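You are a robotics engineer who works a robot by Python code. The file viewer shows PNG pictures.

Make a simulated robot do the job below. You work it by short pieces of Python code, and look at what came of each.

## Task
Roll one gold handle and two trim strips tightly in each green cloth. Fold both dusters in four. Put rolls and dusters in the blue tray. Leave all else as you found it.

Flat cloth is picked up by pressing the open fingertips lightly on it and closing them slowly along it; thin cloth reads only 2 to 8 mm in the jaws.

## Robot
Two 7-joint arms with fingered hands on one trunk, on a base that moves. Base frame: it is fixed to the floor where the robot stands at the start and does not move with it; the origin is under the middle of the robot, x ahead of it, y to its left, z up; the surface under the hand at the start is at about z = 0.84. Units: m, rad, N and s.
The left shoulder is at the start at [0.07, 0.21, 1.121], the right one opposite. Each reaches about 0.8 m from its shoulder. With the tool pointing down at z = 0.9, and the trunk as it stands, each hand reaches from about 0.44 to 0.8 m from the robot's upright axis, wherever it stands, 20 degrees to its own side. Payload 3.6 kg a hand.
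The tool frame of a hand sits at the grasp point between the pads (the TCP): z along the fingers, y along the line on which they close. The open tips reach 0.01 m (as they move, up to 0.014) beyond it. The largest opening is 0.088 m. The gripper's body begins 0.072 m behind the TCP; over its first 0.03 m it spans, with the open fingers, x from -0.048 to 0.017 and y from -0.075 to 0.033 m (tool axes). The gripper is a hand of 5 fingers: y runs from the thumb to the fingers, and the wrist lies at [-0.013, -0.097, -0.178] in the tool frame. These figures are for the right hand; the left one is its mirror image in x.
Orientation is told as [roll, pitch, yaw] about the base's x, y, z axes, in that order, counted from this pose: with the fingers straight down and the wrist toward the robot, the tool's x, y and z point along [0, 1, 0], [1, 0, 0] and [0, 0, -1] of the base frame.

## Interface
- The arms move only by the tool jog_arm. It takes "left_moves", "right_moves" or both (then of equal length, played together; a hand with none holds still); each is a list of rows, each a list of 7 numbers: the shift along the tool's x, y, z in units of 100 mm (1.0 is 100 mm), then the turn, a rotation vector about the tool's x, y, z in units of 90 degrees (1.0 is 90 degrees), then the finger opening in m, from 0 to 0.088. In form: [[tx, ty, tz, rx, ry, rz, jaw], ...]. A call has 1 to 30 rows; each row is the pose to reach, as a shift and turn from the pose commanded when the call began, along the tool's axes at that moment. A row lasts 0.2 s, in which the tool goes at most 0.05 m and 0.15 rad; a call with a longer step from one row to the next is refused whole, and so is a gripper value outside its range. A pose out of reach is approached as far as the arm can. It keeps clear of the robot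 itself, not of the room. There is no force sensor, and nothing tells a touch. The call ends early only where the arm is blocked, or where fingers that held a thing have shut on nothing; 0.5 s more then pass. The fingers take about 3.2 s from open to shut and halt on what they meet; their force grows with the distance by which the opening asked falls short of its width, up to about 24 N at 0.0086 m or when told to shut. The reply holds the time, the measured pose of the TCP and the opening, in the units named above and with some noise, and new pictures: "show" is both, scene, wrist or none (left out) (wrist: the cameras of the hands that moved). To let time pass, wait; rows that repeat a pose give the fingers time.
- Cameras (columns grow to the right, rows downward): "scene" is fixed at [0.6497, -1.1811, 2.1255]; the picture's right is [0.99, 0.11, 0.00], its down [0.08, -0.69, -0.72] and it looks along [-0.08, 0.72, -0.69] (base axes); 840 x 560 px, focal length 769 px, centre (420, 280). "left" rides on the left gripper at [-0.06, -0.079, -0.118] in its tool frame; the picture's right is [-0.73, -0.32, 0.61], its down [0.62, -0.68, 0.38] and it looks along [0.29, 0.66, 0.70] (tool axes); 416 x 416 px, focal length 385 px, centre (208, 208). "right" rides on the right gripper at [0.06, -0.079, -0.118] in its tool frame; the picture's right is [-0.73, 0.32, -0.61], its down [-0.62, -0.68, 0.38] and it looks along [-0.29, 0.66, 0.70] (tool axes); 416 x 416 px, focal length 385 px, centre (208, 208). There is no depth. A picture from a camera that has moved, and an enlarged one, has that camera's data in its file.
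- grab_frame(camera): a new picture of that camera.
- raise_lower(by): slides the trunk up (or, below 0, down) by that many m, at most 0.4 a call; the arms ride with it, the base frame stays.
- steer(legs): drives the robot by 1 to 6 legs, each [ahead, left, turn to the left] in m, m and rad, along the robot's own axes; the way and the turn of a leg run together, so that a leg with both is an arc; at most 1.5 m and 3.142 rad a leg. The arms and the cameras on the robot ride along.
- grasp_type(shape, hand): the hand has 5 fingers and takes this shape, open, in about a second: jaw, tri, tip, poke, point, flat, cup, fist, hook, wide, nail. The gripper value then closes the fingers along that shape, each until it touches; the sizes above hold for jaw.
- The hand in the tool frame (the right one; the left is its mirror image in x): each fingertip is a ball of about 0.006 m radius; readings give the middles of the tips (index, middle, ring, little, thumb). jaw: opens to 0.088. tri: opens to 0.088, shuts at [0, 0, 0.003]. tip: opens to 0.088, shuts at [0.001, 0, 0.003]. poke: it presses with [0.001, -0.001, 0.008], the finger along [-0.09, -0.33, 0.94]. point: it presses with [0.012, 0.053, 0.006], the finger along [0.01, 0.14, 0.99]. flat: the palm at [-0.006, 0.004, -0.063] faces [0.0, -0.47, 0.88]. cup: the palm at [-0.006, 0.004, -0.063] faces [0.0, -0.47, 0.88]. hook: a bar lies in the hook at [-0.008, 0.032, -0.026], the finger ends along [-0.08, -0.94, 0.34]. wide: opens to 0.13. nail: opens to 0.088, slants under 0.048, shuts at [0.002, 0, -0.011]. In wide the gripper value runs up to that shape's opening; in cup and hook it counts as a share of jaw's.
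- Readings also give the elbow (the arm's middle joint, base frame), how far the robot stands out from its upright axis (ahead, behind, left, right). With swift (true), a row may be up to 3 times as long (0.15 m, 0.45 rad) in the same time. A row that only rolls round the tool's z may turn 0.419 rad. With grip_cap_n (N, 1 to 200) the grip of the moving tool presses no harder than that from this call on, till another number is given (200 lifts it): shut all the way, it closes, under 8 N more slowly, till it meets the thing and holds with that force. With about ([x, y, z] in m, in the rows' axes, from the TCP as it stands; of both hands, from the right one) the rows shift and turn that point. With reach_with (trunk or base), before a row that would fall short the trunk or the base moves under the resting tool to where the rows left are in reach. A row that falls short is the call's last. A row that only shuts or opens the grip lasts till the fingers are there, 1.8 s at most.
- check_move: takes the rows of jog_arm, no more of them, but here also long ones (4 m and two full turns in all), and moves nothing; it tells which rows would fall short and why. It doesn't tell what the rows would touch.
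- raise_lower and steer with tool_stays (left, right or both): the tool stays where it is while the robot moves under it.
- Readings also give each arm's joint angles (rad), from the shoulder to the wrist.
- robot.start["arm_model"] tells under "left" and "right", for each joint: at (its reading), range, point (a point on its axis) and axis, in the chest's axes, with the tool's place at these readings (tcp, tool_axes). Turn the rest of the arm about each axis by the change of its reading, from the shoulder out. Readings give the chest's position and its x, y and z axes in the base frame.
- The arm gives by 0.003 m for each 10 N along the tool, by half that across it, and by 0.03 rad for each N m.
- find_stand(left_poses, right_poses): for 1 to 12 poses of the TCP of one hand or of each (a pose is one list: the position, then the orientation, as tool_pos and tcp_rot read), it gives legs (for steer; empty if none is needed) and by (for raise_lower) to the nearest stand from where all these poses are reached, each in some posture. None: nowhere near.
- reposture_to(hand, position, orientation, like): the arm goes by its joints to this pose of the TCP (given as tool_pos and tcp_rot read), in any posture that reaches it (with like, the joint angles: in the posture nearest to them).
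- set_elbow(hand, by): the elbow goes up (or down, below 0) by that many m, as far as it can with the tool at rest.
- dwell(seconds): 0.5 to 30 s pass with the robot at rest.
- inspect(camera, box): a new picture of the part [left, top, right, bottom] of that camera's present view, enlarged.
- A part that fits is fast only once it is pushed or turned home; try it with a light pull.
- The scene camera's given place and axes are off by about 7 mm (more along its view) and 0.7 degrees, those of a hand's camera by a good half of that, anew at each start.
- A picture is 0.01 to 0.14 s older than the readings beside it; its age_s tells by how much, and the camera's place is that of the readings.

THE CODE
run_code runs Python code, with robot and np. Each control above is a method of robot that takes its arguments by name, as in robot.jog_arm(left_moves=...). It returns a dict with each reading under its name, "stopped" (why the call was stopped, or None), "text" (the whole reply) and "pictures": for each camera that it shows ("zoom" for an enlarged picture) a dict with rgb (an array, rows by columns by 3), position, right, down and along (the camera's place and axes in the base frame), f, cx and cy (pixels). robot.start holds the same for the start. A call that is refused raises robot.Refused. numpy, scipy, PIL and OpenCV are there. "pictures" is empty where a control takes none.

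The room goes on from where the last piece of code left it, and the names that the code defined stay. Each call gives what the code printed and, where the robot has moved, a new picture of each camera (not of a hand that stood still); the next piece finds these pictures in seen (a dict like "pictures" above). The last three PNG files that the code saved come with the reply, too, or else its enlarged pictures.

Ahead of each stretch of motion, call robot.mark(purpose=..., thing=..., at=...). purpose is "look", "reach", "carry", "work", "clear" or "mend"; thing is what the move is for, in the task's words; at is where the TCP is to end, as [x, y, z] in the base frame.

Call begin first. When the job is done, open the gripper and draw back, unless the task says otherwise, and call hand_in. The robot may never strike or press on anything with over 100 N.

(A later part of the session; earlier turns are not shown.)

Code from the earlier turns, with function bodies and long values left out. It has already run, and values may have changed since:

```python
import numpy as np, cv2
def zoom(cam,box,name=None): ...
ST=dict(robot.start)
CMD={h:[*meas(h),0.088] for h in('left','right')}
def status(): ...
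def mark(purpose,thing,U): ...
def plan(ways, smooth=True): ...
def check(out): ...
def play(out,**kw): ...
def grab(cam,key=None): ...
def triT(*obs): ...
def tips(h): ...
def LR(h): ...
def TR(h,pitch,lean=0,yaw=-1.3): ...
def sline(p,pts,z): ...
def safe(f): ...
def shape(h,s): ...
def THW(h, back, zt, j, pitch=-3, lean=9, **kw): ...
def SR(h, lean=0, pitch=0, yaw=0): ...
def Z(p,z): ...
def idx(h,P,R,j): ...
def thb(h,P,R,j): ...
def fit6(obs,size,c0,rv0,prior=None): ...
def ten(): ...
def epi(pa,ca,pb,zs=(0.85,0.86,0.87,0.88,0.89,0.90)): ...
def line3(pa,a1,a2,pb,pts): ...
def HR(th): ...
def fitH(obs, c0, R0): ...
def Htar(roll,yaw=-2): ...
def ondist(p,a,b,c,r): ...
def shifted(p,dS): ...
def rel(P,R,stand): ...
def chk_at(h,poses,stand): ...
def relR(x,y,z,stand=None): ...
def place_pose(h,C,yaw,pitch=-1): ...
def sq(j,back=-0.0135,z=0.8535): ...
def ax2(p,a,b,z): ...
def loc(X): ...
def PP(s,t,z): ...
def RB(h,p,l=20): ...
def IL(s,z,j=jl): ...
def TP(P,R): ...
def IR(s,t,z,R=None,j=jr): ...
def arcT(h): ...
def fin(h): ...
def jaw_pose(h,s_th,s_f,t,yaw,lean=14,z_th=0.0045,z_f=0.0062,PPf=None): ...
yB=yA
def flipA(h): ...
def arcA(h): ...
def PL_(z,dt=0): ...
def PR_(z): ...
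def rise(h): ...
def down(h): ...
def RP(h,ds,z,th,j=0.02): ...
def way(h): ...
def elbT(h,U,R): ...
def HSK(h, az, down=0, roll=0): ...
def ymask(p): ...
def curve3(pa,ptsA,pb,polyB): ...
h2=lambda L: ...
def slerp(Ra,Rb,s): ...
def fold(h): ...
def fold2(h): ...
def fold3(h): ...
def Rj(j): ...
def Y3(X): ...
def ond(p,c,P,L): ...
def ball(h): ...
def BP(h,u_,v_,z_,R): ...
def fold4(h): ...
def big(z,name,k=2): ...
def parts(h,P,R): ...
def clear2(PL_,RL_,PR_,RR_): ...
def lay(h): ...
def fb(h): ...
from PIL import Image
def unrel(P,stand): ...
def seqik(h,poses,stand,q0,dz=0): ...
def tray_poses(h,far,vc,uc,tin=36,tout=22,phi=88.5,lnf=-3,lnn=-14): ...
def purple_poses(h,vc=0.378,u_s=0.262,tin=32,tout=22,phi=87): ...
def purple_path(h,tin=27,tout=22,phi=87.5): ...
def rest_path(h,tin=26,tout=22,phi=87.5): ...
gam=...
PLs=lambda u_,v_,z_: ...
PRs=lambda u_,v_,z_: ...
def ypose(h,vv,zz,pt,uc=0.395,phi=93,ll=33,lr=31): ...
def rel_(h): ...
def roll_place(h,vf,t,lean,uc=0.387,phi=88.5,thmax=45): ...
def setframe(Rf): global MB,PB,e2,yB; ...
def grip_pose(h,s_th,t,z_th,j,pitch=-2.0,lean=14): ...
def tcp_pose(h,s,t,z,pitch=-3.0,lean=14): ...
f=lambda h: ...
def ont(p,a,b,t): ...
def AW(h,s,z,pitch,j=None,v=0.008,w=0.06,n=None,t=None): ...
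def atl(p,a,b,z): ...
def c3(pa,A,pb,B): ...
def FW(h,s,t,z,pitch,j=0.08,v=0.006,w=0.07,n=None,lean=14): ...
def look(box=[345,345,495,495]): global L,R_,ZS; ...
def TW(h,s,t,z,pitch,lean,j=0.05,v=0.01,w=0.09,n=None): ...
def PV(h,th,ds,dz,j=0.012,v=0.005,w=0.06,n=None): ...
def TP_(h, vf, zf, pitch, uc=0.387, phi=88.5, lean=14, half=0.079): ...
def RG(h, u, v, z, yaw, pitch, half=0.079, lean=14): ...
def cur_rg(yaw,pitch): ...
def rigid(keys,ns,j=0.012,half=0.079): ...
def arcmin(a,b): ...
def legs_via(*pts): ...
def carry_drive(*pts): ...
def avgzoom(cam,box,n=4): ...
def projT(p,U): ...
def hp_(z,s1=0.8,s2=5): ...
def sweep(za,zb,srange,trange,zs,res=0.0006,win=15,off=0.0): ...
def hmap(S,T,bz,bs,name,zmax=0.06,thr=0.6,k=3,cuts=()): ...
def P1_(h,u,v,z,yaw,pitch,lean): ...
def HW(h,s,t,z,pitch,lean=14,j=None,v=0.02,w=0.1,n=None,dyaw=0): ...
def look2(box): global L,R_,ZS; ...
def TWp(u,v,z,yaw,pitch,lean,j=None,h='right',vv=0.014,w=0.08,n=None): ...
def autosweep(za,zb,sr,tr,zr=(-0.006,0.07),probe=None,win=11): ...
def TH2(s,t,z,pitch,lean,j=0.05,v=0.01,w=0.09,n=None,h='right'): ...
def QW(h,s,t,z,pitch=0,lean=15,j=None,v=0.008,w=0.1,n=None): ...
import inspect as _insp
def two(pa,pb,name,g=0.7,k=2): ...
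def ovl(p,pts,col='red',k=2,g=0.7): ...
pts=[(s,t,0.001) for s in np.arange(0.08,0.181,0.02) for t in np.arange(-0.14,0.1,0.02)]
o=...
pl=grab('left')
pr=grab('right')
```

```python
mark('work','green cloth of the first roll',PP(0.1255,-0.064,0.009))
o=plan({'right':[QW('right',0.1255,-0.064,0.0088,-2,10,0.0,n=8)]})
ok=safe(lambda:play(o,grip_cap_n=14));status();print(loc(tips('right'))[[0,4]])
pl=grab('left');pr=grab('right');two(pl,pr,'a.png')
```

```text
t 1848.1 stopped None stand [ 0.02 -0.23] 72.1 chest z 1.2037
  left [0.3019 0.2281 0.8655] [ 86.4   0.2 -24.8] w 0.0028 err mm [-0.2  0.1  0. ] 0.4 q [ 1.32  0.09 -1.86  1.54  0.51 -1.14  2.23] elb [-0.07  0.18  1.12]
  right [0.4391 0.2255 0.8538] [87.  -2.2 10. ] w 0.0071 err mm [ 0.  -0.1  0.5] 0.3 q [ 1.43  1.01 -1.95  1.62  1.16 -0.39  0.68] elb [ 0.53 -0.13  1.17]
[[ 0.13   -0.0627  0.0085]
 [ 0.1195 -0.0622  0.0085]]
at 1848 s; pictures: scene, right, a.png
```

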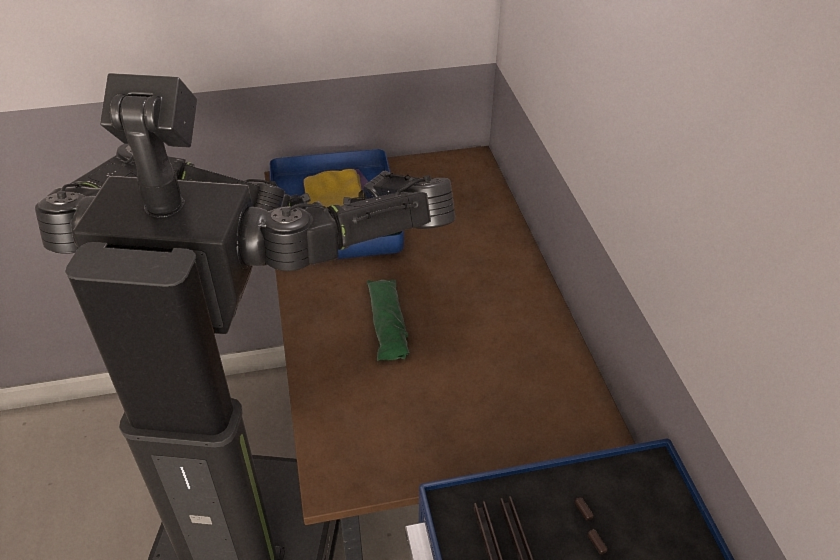

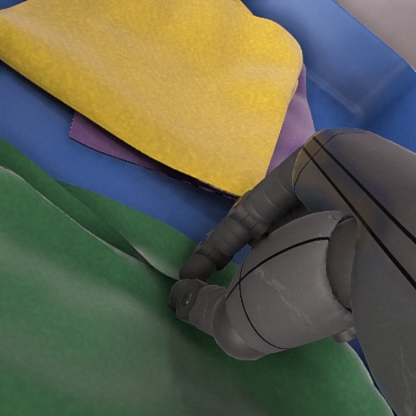

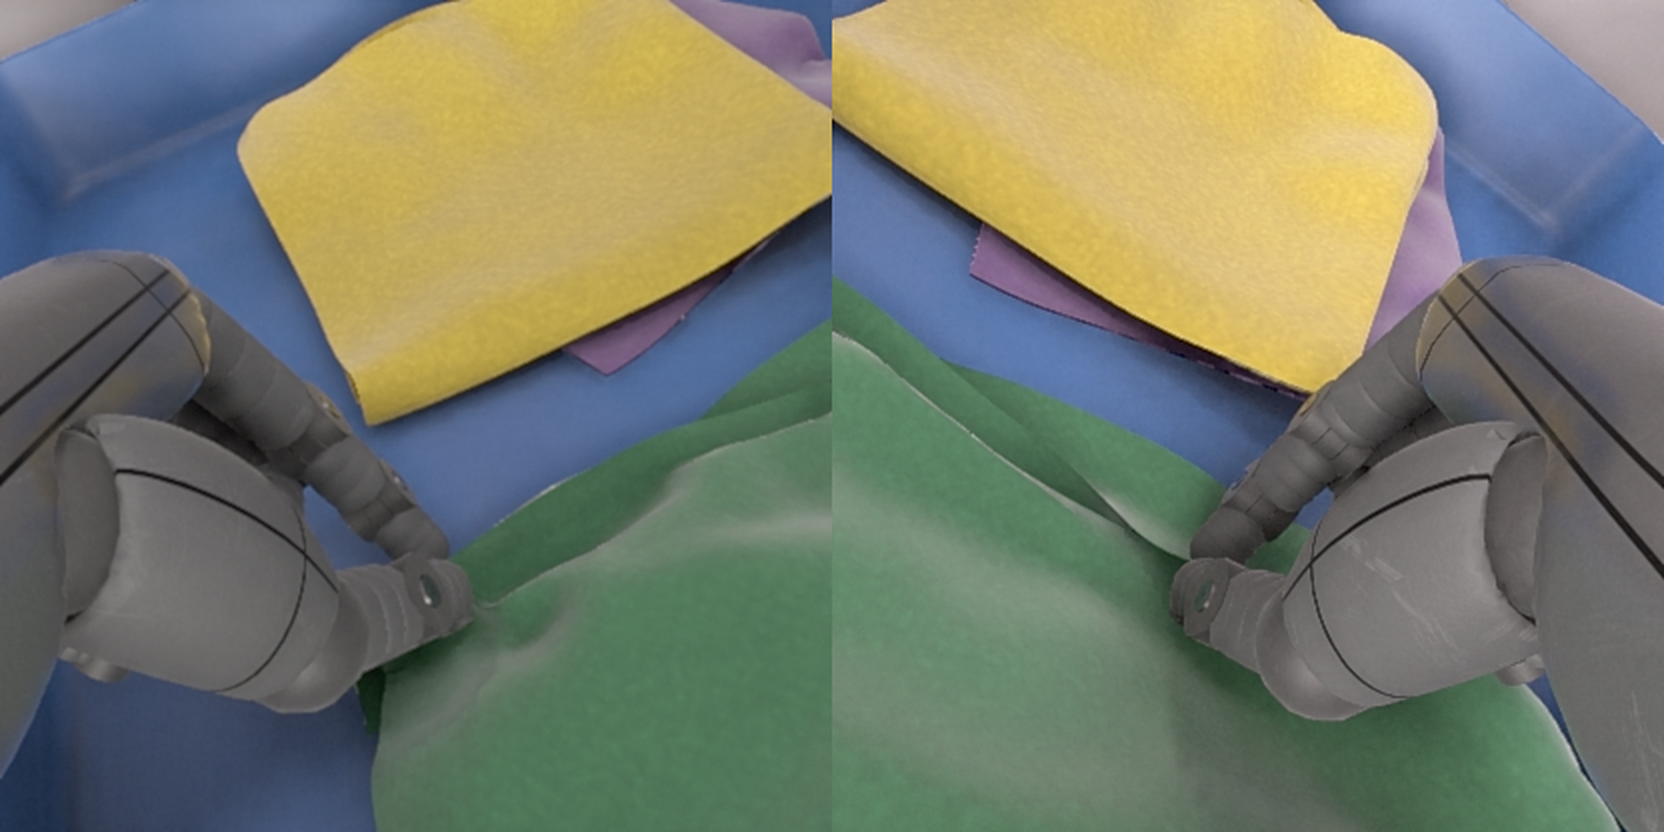

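```python
mark('work','green cloth of the first roll',PP(0.142,0.01,0.085))
o=plan({'left':[QW('left',0.123,0.075,0.040,5,24,0.0,v=0.005,w=0.05),QW('left',0.140,0.082,0.083,22,22,0.0,v=0.006,w=0.05)],
        'right':[QW('right',0.1265,-0.062,0.038,5,11,0.0,v=0.005,w=0.05),QW('right',0.142,-0.055,0.083,22,13,0.0,v=0.006,w=0.05)]})
print(clear2(o['left'][-1][0],o['left'][-1][1],o['right'][-1][0],o['right'][-1][1])[:2])
c=check(o);print(c[:30])
if c.startswith('every row'):
    ok=safe(lambda:play(o));status()
    pl=grab('left');pr=grab('right');two(pl,pr,'a.png')
    z=zoom('scene',[260,130,430,275]);gam(z,'b.png',0.8,1)
```

```text
[(0.094, 'cam', 'cam'), (0.137, 'tcp', 'tcp')]
every row is in reach
left fin
STOP stopped in row 6 (right hand): the held thing left the tool; the commanded pose is now the measured one ['left', 'right'] t: 1849.8
left_tool_pos: [0.2117, 0.3143, 0.8822]
left_tcp_rot: [-0.419, 0.075, 1.833]
left_grip_width: 0.0028
left_shape: tip
left_fingertips: [[-0.0014, 0.0048, 0.0032], [0.0068, -0.0023, -0.0491], [0.0217, -0.0045, -0.0552], [0.0317, -0.0044, -0.0593], [-0.0013, -0.0068, 0.0024]]
left_joint angles: [1.346, 0.106, -1.812, 1.538, 0.632, -1.138, 2.155]
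left_elbow: [-0.124, 0.155, 1.13]
right_tool_pos: [0.3432, 0.353, 0.8787]
right_tcp_rot: [0.19, 0.073, 1.84]
right_grip_width: 0.0
right_shape: tip
right_fingertips: [[0.0014, 0.0044, 0.0043], [-0.0074, -0.0031, -0.044], [-0.0216, -0.0056, -0.05
t 1849.8 stopped stopped in row 6 (right hand): the held thing left the tool; the commanded pose is now the measured one stand [ 0.02 -0.23] 72.1 chest z 1.2056
  left [0.3005 0.2309 0.8822] [ 86.5   4.3 -24. ] w 0.0028 err mm [  6.3 -17.6 -45.3] 17.8 q [ 1.35  0.11 -1.81  1.54  0.63 -1.14  2.15] elb [-0.07  0.19  1.13]
  right [0.4375 0.2259 0.8787] [86.9  4.2 10.9] w 0.0 err mm [  6.4 -16.7 -48.8] 17.9 q [ 1.52  0.98 -1.98  1.59  1.42 -0.53  0.51] elb [ 0.53 -0.12  1.18]
t 1849.8 stopped stopped in row 6 (right hand): the held thing left the tool; the commanded pose is now the measured one stand [ 0.02 -0.23] 72.1 chest z 1.2056
  left [0.3005 0.2309 0.8822] [ 86.5   4.3 -24. ] w 0.0028 err mm [0. 0. 0.] 0.0 q [ 1.35  0.11 -1.81  1.54  0.63 -1.14  2.15] elb [-0.07  0.19  1.13]
  right [0.4375 0.2259 0.8787] [86.9  4.2 10.9] w 0.0 err mm [0. 0. 0.] 0.0 q [ 1.52  0.98 -1.98  1.59  1.42 -0.53  0.51] elb [ 0.53 -0.12  1.18]
at 1850 s; pictures: scene, right, left, a.png, b.png
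```

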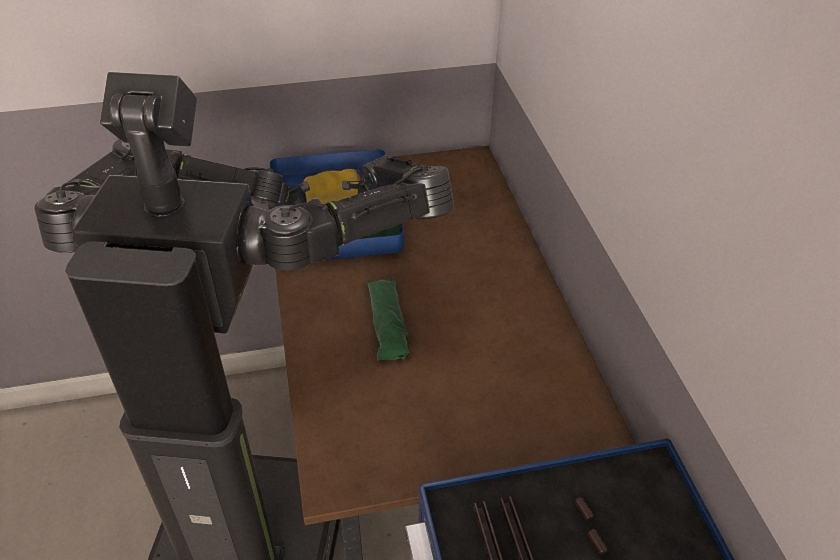

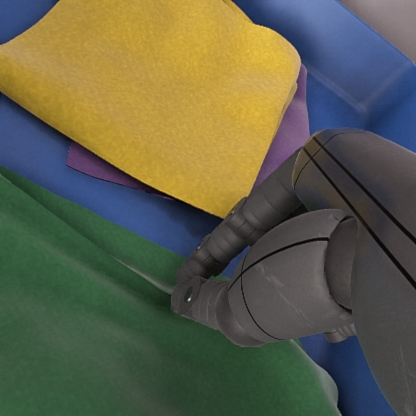

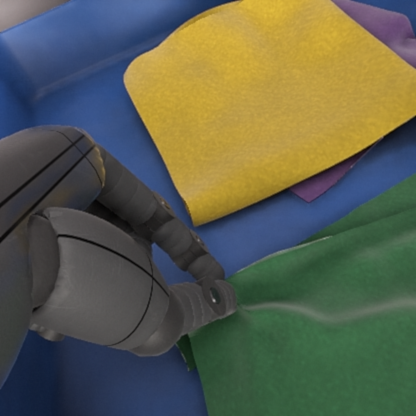

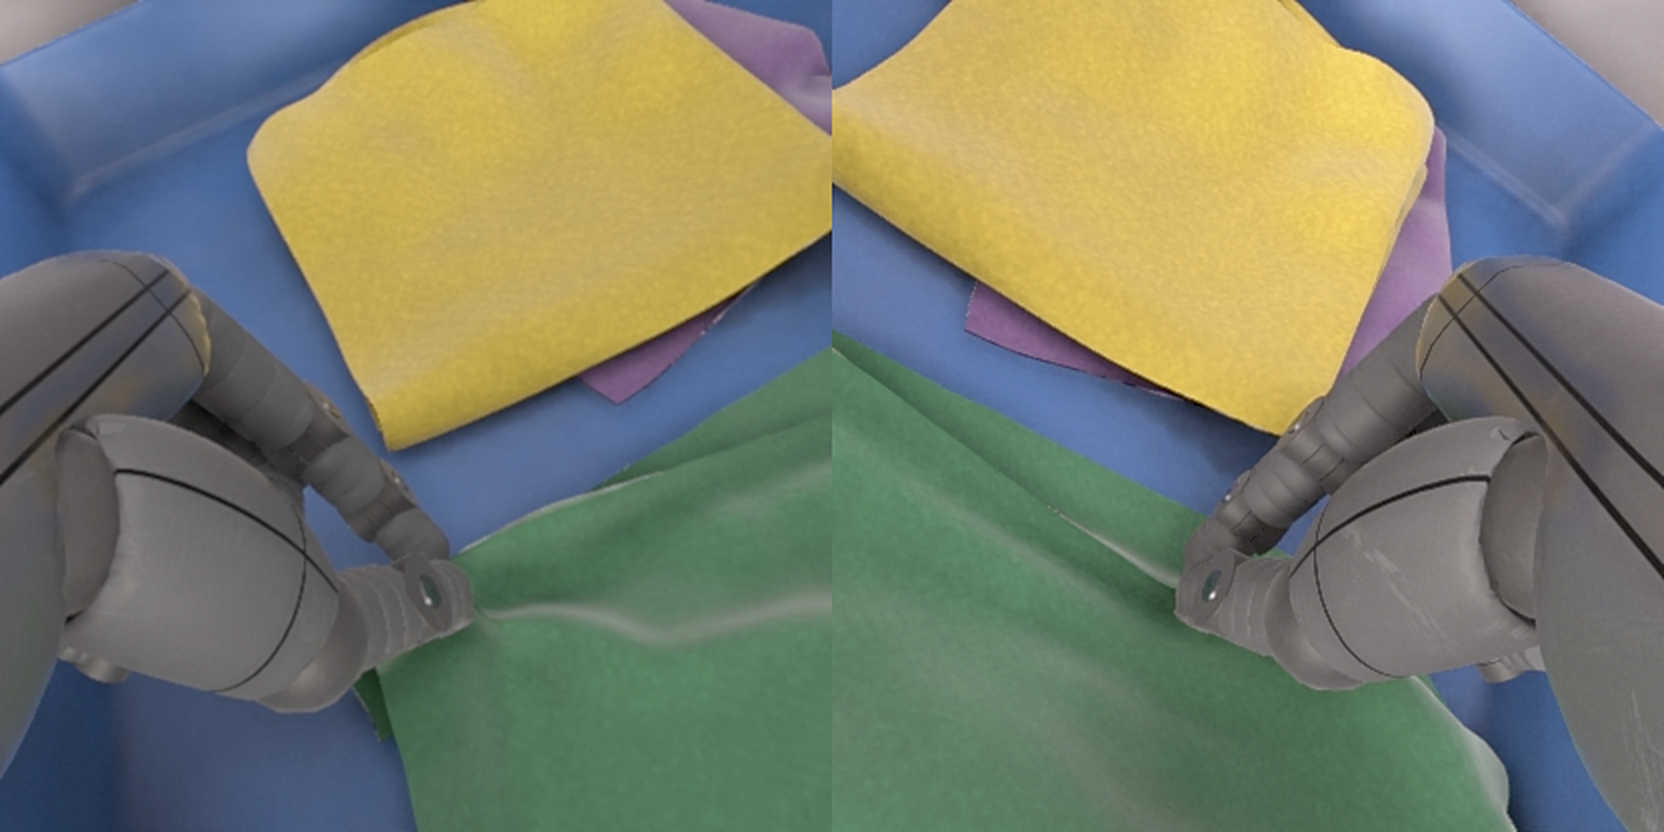

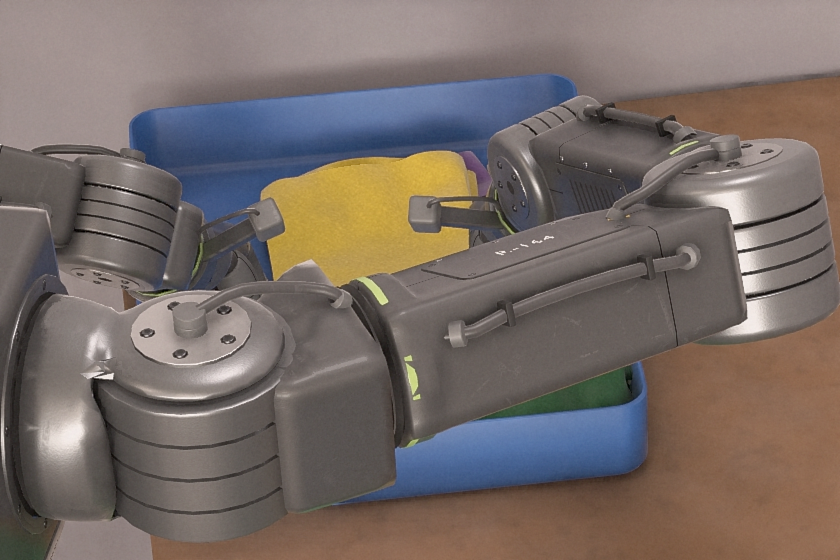

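```python
CMD['left'][2]=0.0;CMD['right'][2]=0.0
za=avgzoom('left',[0,0,416,416]);zb=avgzoom('right',[0,0,416,416])
S,T,bz,bs=autosweep(za,zb,(0.06,0.19),(-0.09,0.09),zr=(-0.006,0.06))
hmap(S,T,bz,bs,'h.png',cuts=(0.03,0.0,-0.02,-0.04,-0.055),thr=0.55,zmax=0.05,k=2)
z=zoom('right',[110,220,250,360]);gam(z,'a.png',0.6,1)
print(loc(tips('right'))[[0,4]])
```

```text
match [0.     0.0054]
[[ 0.1297 -0.0601  0.0299]
 [ 0.1213 -0.0628  0.0322]]
at 1850 s; pictures: h.png, a.png
```

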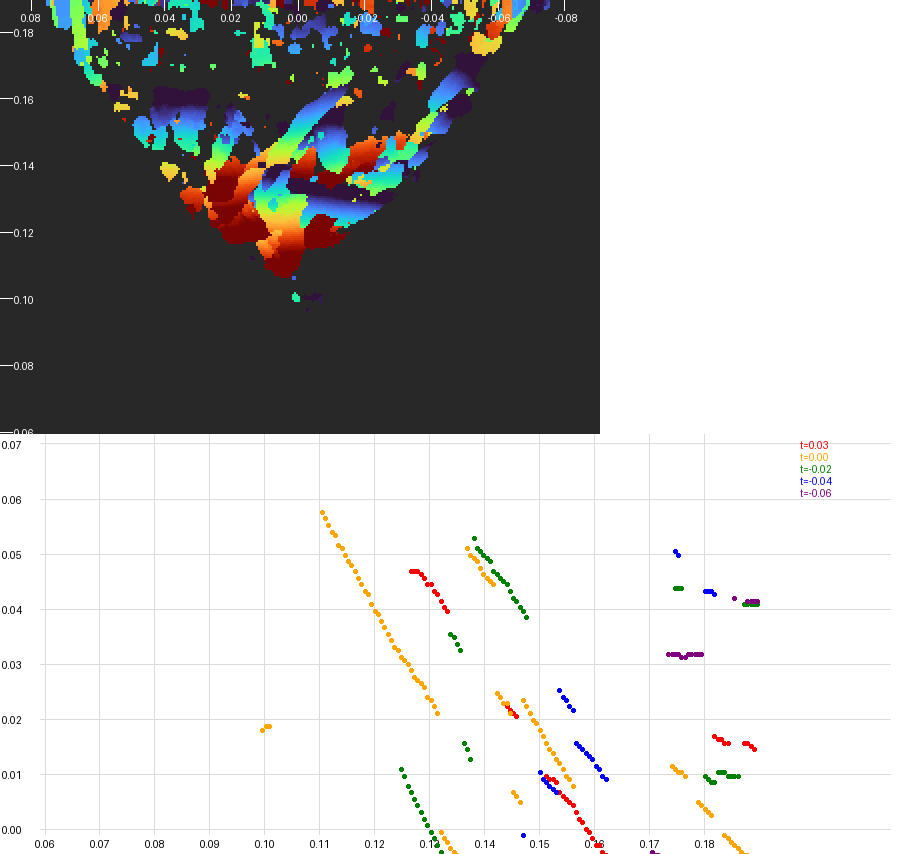

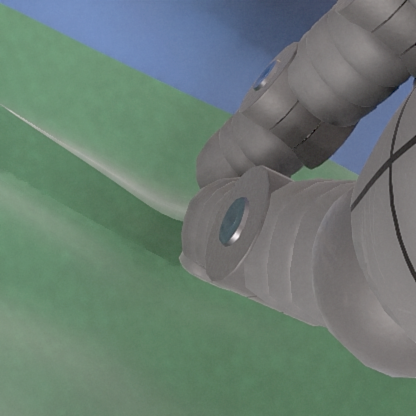

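```python
Lp,LRr=CMD['left'][0],CMD['left'][1]
for z in(0.06,0.04,0.01):
    for t,ln in((-0.07,2),(-0.075,2),(-0.075,4),(-0.08,3)): print(z,t,ln,clear2(Lp,LRr,PP(0.128,t,z),TR('right',0,ln,yB))[:1])
```

```text
0.06 -0.07 2 [(0.083, 'cam', 'cam')]
0.06 -0.075 2 [(0.088, 'cam', 'cam')]
0.06 -0.075 4 [(0.092, 'cam', 'cam')]
0.06 -0.08 3 [(0.095, 'cam', 'cam')]
0.04 -0.07 2 [(0.084, 'cam', 'cam')]
0.04 -0.075 2 [(0.089, 'cam', 'cam')]
0.04 -0.075 4 [(0.093, 'cam', 'cam')]
0.04 -0.08 3 [(0.096, 'cam', 'cam')]
0.01 -0.07 2 [(0.094, 'cam', 'cam')]
0.01 -0.075 2 [(0.099, 'cam', 'cam')]
0.01 -0.075 4 [(0.101, 'cam', 'cam')]
0.01 -0.08 3 [(0.104, 'cam', 'cam')]
at 1850 s; pictures: none, as the robot has not moved
```

```python
mark('mend','green cloth of the first roll',PP(0.129,-0.075,0.02))
o=plan({'right':[QW('right',0.134,-0.077,0.056,0,4,0.012,v=0.008,w=0.06)]})
c=check(o);print(c[:30])
if c.startswith('every row') and safe(lambda:play(o)):
    shape('right','jaw')
    o=plan({'right':[QW('right',0.131,-0.075,0.045,0,2,0.05,n=5),QW('right',0.129,-0.074,0.026,0,2,0.026,n=5)]})
    safe(lambda:play(o,grip_cap_n=200));status();print(loc(tips('right')))
    pl=grab('left');pr=grab('right')
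    a=ovl(pl,pts);b=ovl(pr,pts);c=Image.new('RGB',(a.width*2,a.height));c.paste(a,(0,0));c.paste(b,(a.width,0));c.save('a.png')
```

```text
every row is in reach
right fi
right jaw 0.0853 [[0.0054, 0.0467, 0.0031], [-0.01, 0.0455, 0.0037], [-0.0233, 0.0419, 0.0019], [-0.0362, 0.0403, -0.0121], [0.0001, -0.0488, 0.002]]
t 1855.0 stopped None stand [ 0.02 -0.23] 72.1 chest z 1.2056
  left [0.3007 0.231  0.8823] [ 86.5   4.3 -24. ] w 0.0028 err mm [0.3 0.1 0.1] 0.0 q [ 1.35  0.1  -1.81  1.54  0.63 -1.14  2.15] elb [-0.07  0.19  1.13]
  right [0.4492 0.229  0.8707] [86.8  0.1  2. ] w 0.0378 err mm [-0.1  0.5  0.2] 0.2 q [ 1.49  0.98 -1.96  1.65  1.03 -0.55  0.76] elb [ 0.53 -0.12  1.18]
[[ 0.1643 -0.0692  0.022 ]
 [ 0.1487 -0.0828  0.0227]
 [ 0.1492 -0.0969  0.0252]
 [ 0.1517 -0.1101  0.0348]
 [ 0.109  -0.0735  0.0235]]
at 1855 s; pictures: scene, right, a.png
```

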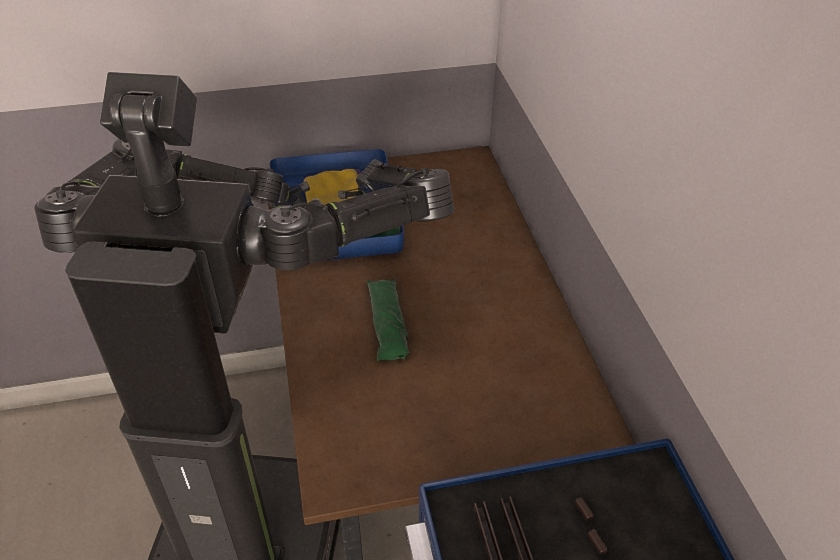

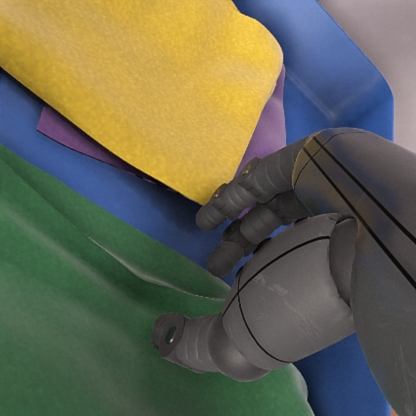

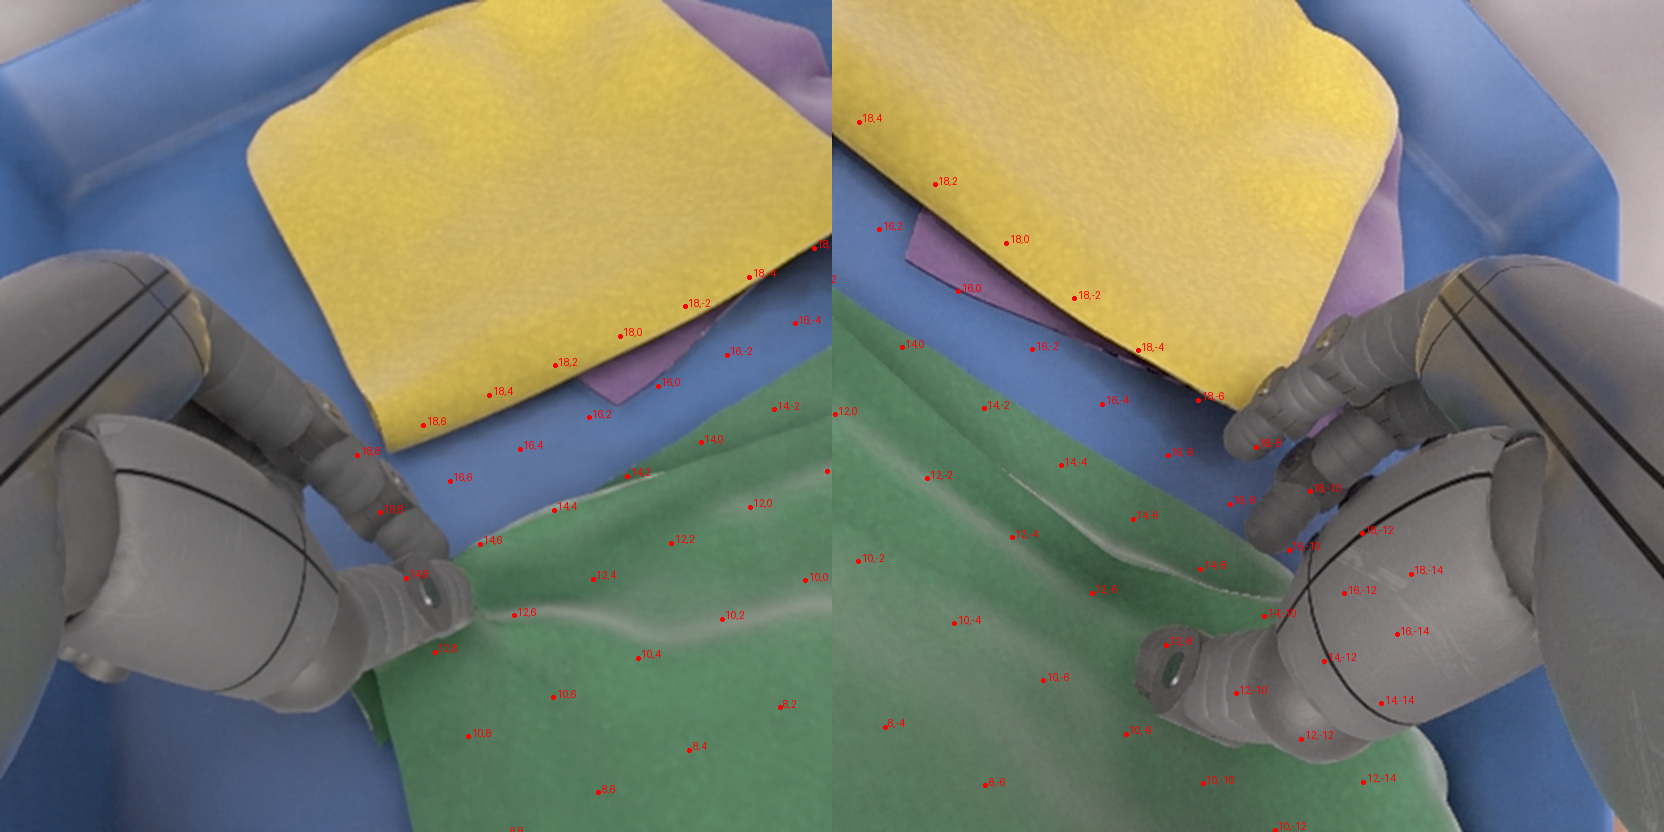

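```python
z=zoom('right',[160,160,280,280]);gam(z,'a.png',0.6,2)
z=zoom('left',[330,60,416,146]);gam(z,'b.png',0.6,1)
```

```text
at 1856 s; pictures: a.png, b.png
```

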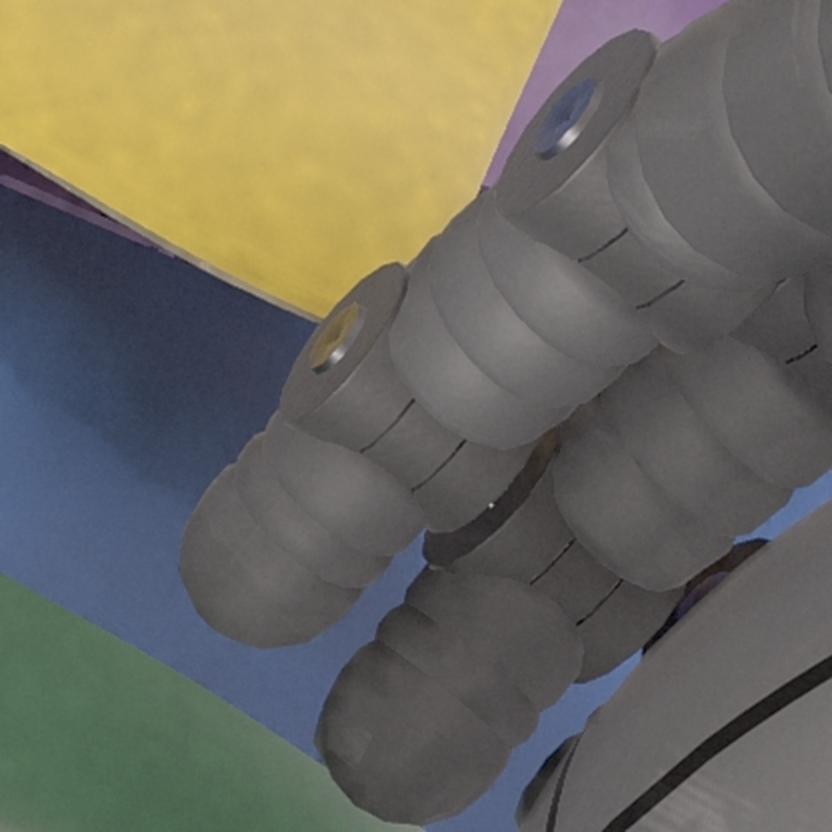

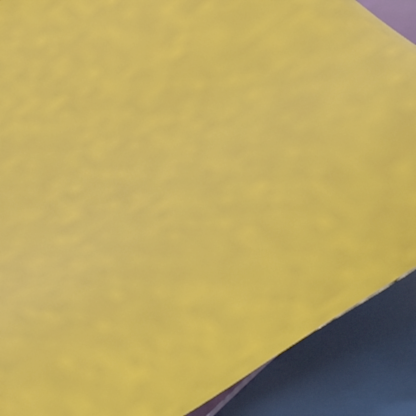

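```python
r=robot.grab_frame(camera='right');print(r['text'][:900])
p0=pr
def tri2(pa,ca,pb,cb): return loc(triT([(pa,*ca),(pb,*cb)])[0]) 
```

```text
taken
at 1856 s; pictures: none, as the robot has not moved
```

```python
mark('reach','green cloth of the first roll',PP(0.126,-0.072,0.011))
o=plan({'right':[QW('right',0.125,-0.072,0.026,0,2,0.021,n=4)]})
safe(lambda:play(o));status();print(loc(tips('right')))
```

```text
t 1856.8 stopped None stand [ 0.02 -0.23] 72.1 chest z 1.2056
  left [0.3007 0.231  0.8823] [ 86.5   4.3 -24. ] w 0.0028 err mm [0.3 0.1 0.1] 0.0 q [ 1.35  0.1  -1.81  1.54  0.63 -1.14  2.15] elb [-0.07  0.19  1.13]
  right [0.447  0.2251 0.871 ] [86.7  0.   2. ] w 0.0211 err mm [-0.1  0.4  0.5] 0.0 q [ 1.49  1.   -1.96  1.67  1.01 -0.56  0.78] elb [ 0.53 -0.13  1.18]
[[ 0.1419 -0.0662  0.0239]
 [ 0.1425 -0.0814  0.0234]
 [ 0.1421 -0.0951  0.0249]
 [ 0.1444 -0.1083  0.0357]
 [ 0.1087 -0.0712  0.0236]]
at 1857 s; pictures: scene, right
```

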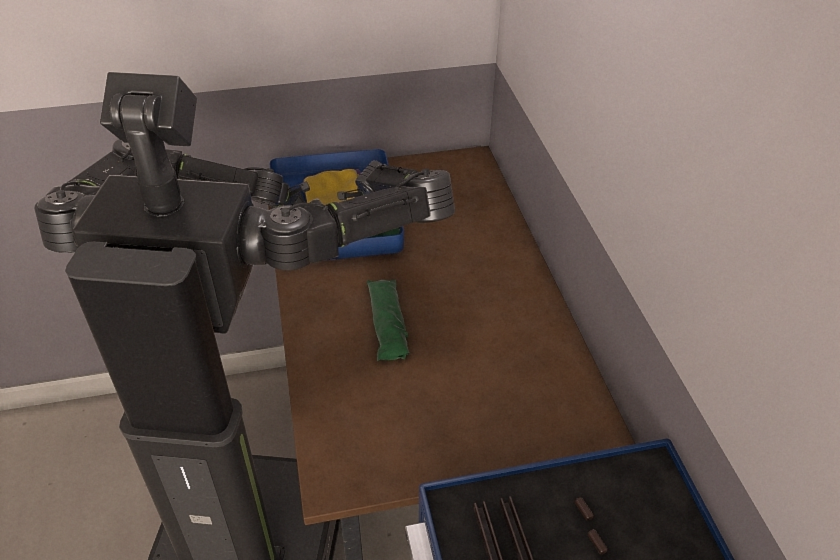

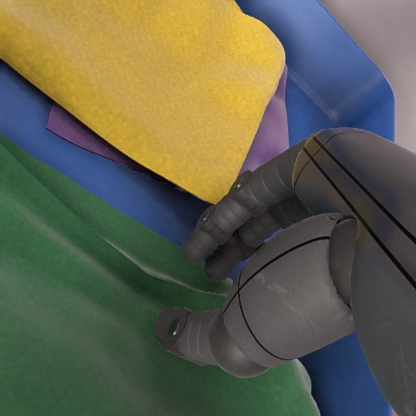

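```python
o=plan({'right':[QW('right',0.1255,-0.072,0.0082,0,2,0.021,v=0.005),QW('right',0.1255,-0.072,0.0082,0,2,0.021,n=1),QW('right',0.1255,-0.072,0.0084,0,2,0.0,n=8)]})
safe(lambda:play(o,grip_cap_n=24));status();print(loc(tips('right')))
z=zoom('right',[110,220,250,360]);gam(z,'a.png',0.6,2)
```

```text
t 1860.8 stopped None stand [ 0.02 -0.23] 72.1 chest z 1.2056
  left [0.3006 0.2309 0.8823] [ 86.5   4.3 -24. ] w 0.0028 err mm [0.1 0.1 0.1] 0.0 q [ 1.35  0.1  -1.81  1.54  0.63 -1.14  2.15] elb [-0.07  0.19  1.13]
  right [0.4471 0.2251 0.8538] [86.8  0.   2. ] w 0.0028 err mm [ 0.  -0.1  0.9] 0.1 q [ 1.44  0.98 -1.96  1.64  0.97 -0.53  0.8 ] elb [ 0.53 -0.12  1.17]
[[ 0.1352 -0.0687  0.0066]
 [ 0.1306 -0.0815  0.0063]
 [ 0.1281 -0.0949  0.0087]
 [ 0.1289 -0.1084  0.0183]
 [ 0.1257 -0.0724  0.009 ]]
at 1861 s; pictures: scene, right, a.png
```

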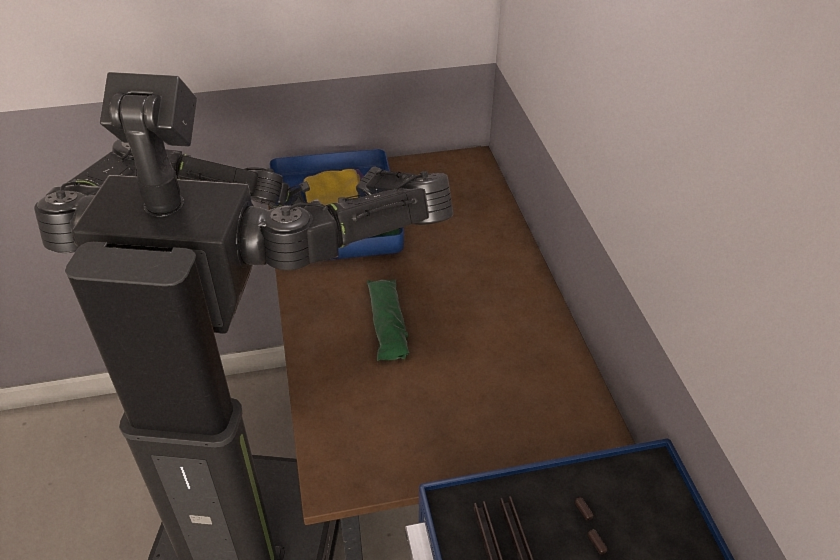

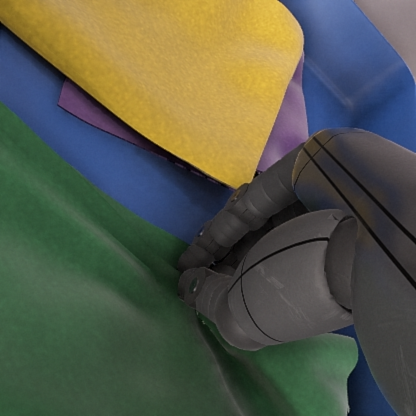

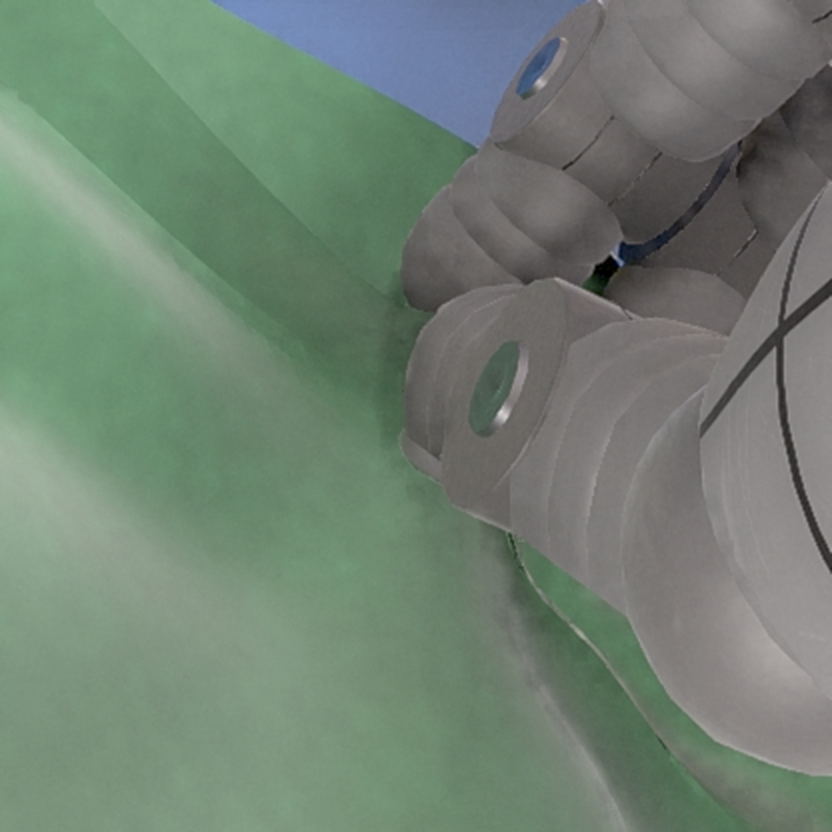

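```python
mark('work','green cloth of the first roll',PP(0.142,0.005,0.083))
o=plan({'left':[QW('left',0.124,0.077,0.044,7,24,0.0,v=0.005,w=0.05),QW('left',0.140,0.081,0.083,22,22,0.0,v=0.006,w=0.05)],
        'right':[QW('right',0.127,-0.070,0.040,6,6,0.0,v=0.005,w=0.05),QW('right',0.144,-0.064,0.083,22,11,0.0,v=0.006,w=0.05)]})
print(min(clear2(a[0],a[1],b[0],b[1])[0] for a,b in zip(o['left'],o['right'])))
c=check(o);print(c[:30])
if c.startswith('every row'):
    ok=safe(lambda:play(o));status()
    pl=grab('left');pr=grab('right');two(pl,pr,'a.png')
    z=zoom('scene',[260,130,430,275]);gam(z,'b.png',0.8,1)
```

```text
(0.093, 'cam', 'cam')
every row is in reach
left fin
t 1864.3 stopped None stand [ 0.02 -0.23] 72.1 chest z 1.2049
  left [0.2956 0.2485 0.9275] [ 86.8  22.  -22. ] w 0.0025 err mm [0.4 0.1 0. ] 0.1 q [ 1.42  0.13 -1.66  1.38  1.14 -1.13  1.8 ] elb [-0.08  0.19  1.16]
  right [0.4401 0.2435 0.9273] [86.8 22.2 11. ] w 0.0028 err mm [-0.1 -0.5 -0.2] 0.3 q [ 1.61  0.79 -1.91  1.31  1.78 -0.99  0.28] elb [ 0.5  -0.07  1.2 ]
at 1865 s; pictures: scene, right, left, a.png, b.png
```

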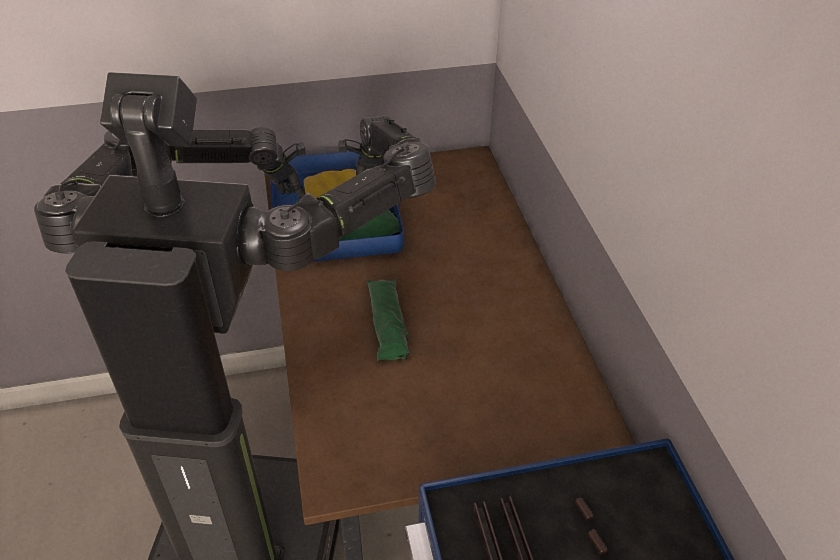

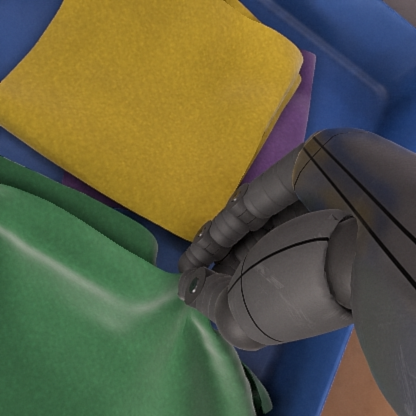

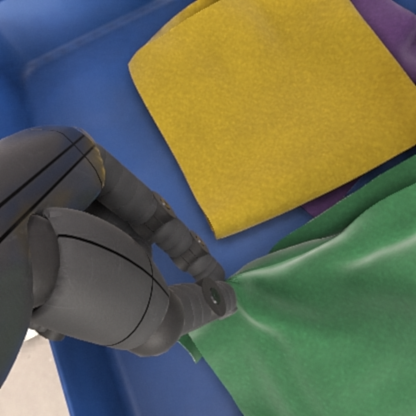

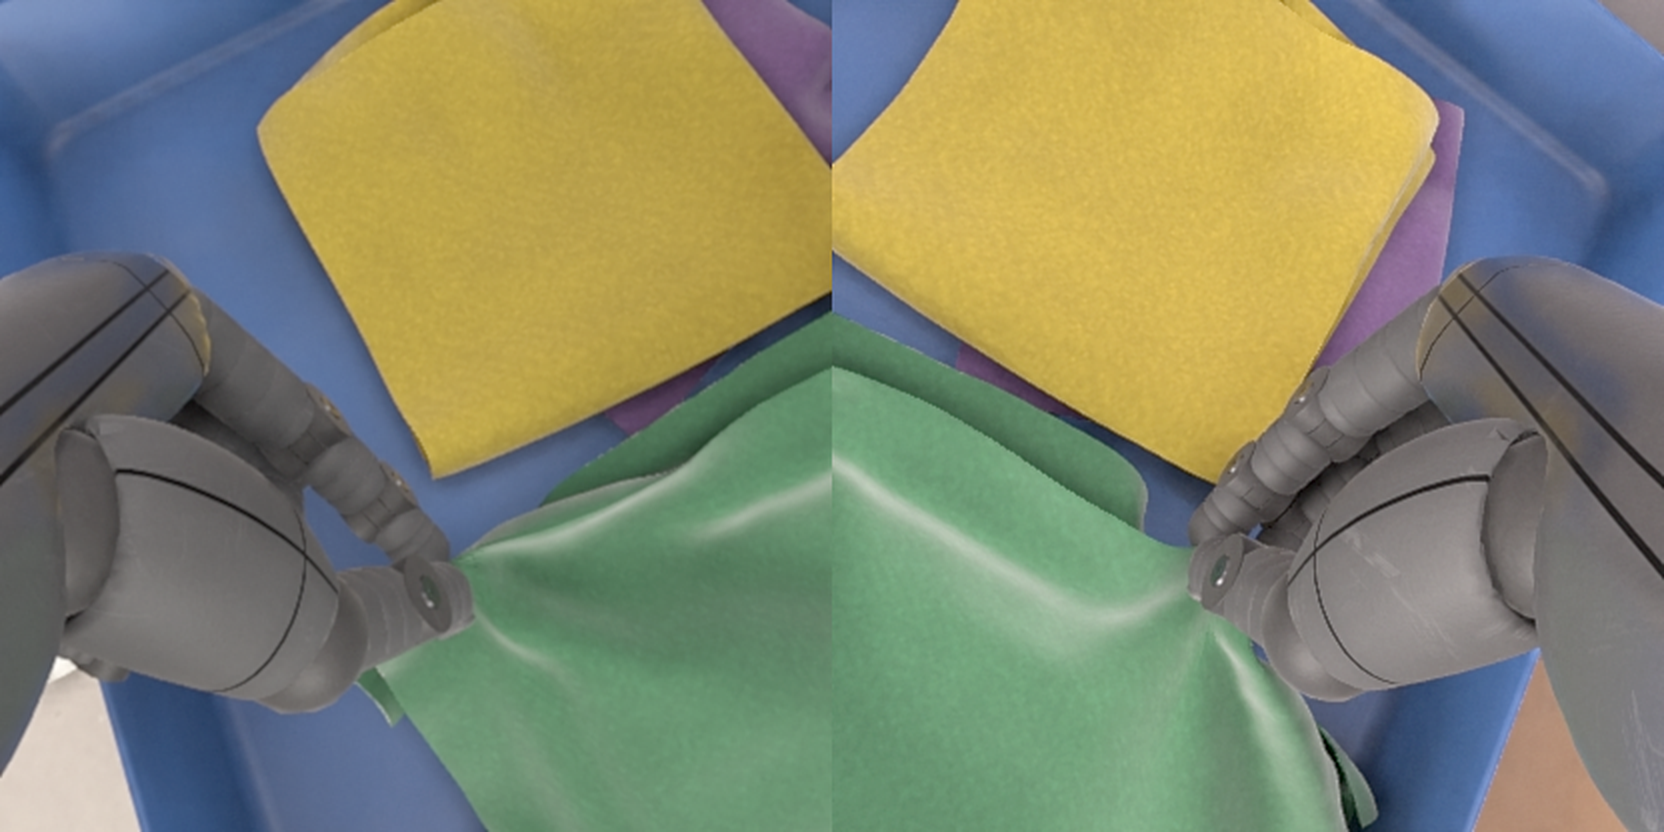

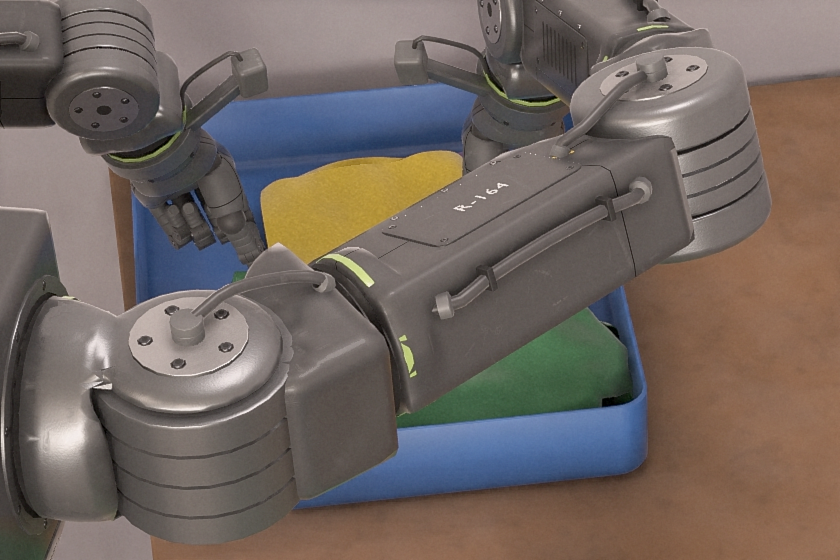

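```python
z=zoom('scene',[335,205,405,252]);z['cam']='scene';gam(z,'b.png',0.6,1)
print(atl(z,420,400,0.02), atl(z,420,400,0.055))
z2=zoom('right',[170,300,286,416]);gam(z2,'a.png',0.55,2)
```

```text
[ 0.0359 -0.0734  0.02  ] [-0.0045 -0.0702  0.055 ]
at 1865 s; pictures: b.png, a.png
```

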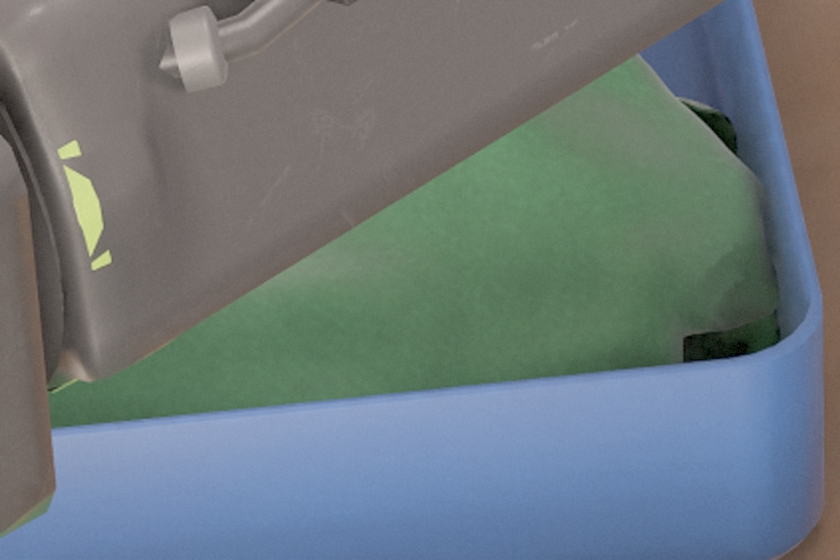

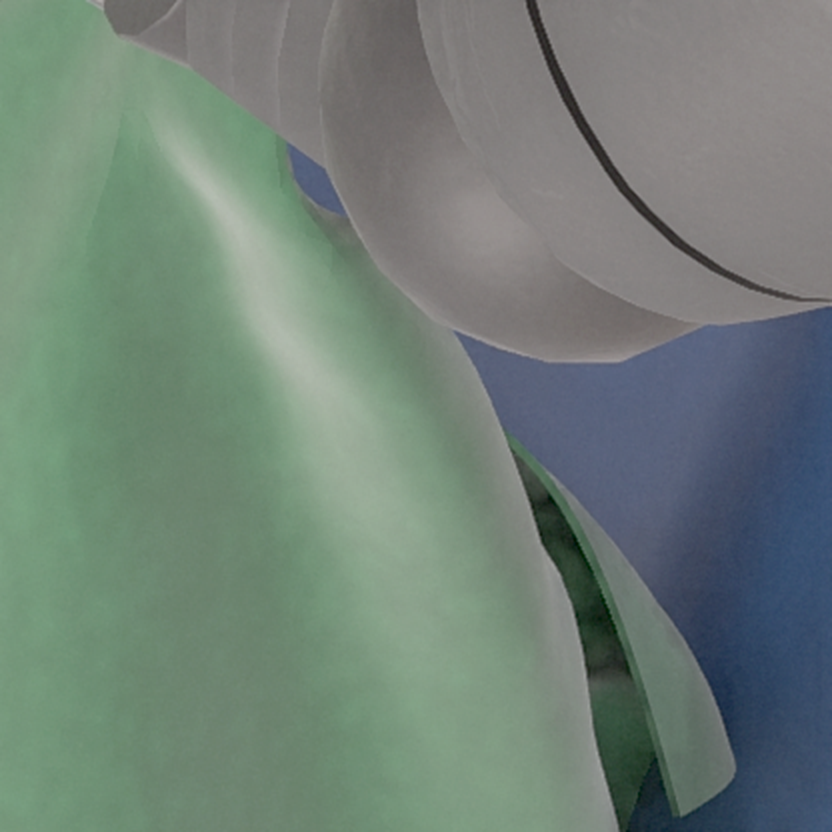

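```python
mark('work','green cloth of the first roll',PP(0.152,0.005,0.088))
o=plan({'left':[QW('left',0.148,0.082,0.087,45,22,0.0,v=0.005,w=0.06)],
        'right':[QW('right',0.152,-0.064,0.087,45,13,0.0,v=0.005,w=0.06)]})
print(min(clear2(a[0],a[1],b[0],b[1])[0] for a,b in zip(o['left'],o['right'])))
c=check(o);print(c[:300])
for h in o:
    r=seqik(h,[(a[0],a[1]) for a in o[h]],(0.02,-0.23,72.1),ST[h+'_joint angles']);print(h,np.round(r[-1][0],4),np.round(r[-1][1],2),np.round(r[-1][2],2),np.round(r[-1][3],2))
```

```text
(0.098, 'cam', 'cam')
every row is in reach
left fingertips at the last pose, as now bent (base frame): [[0.2, 0.339, 0.926], [0.166, 0.358, 0.963], [0.152, 0.353, 0.965], [0.142, 0.349, 0.965], [0.201, 0.331, 0.935]]
right fingertips at the last pose, as now bent (base frame): [[0.333, 0.383, 0.924], [0.347, 0.382, 0.92
left 0.0 0.25 [-0.04  0.19  1.16] [ 1.45  0.03 -1.69  0.95  1.76 -1.16  1.38]
right 0.0287 0.02 [0.41 0.03 1.18] [ 1.54  0.36 -2.02  0.52  2.12 -1.39 -0.02]
at 1865 s; pictures: scene
```

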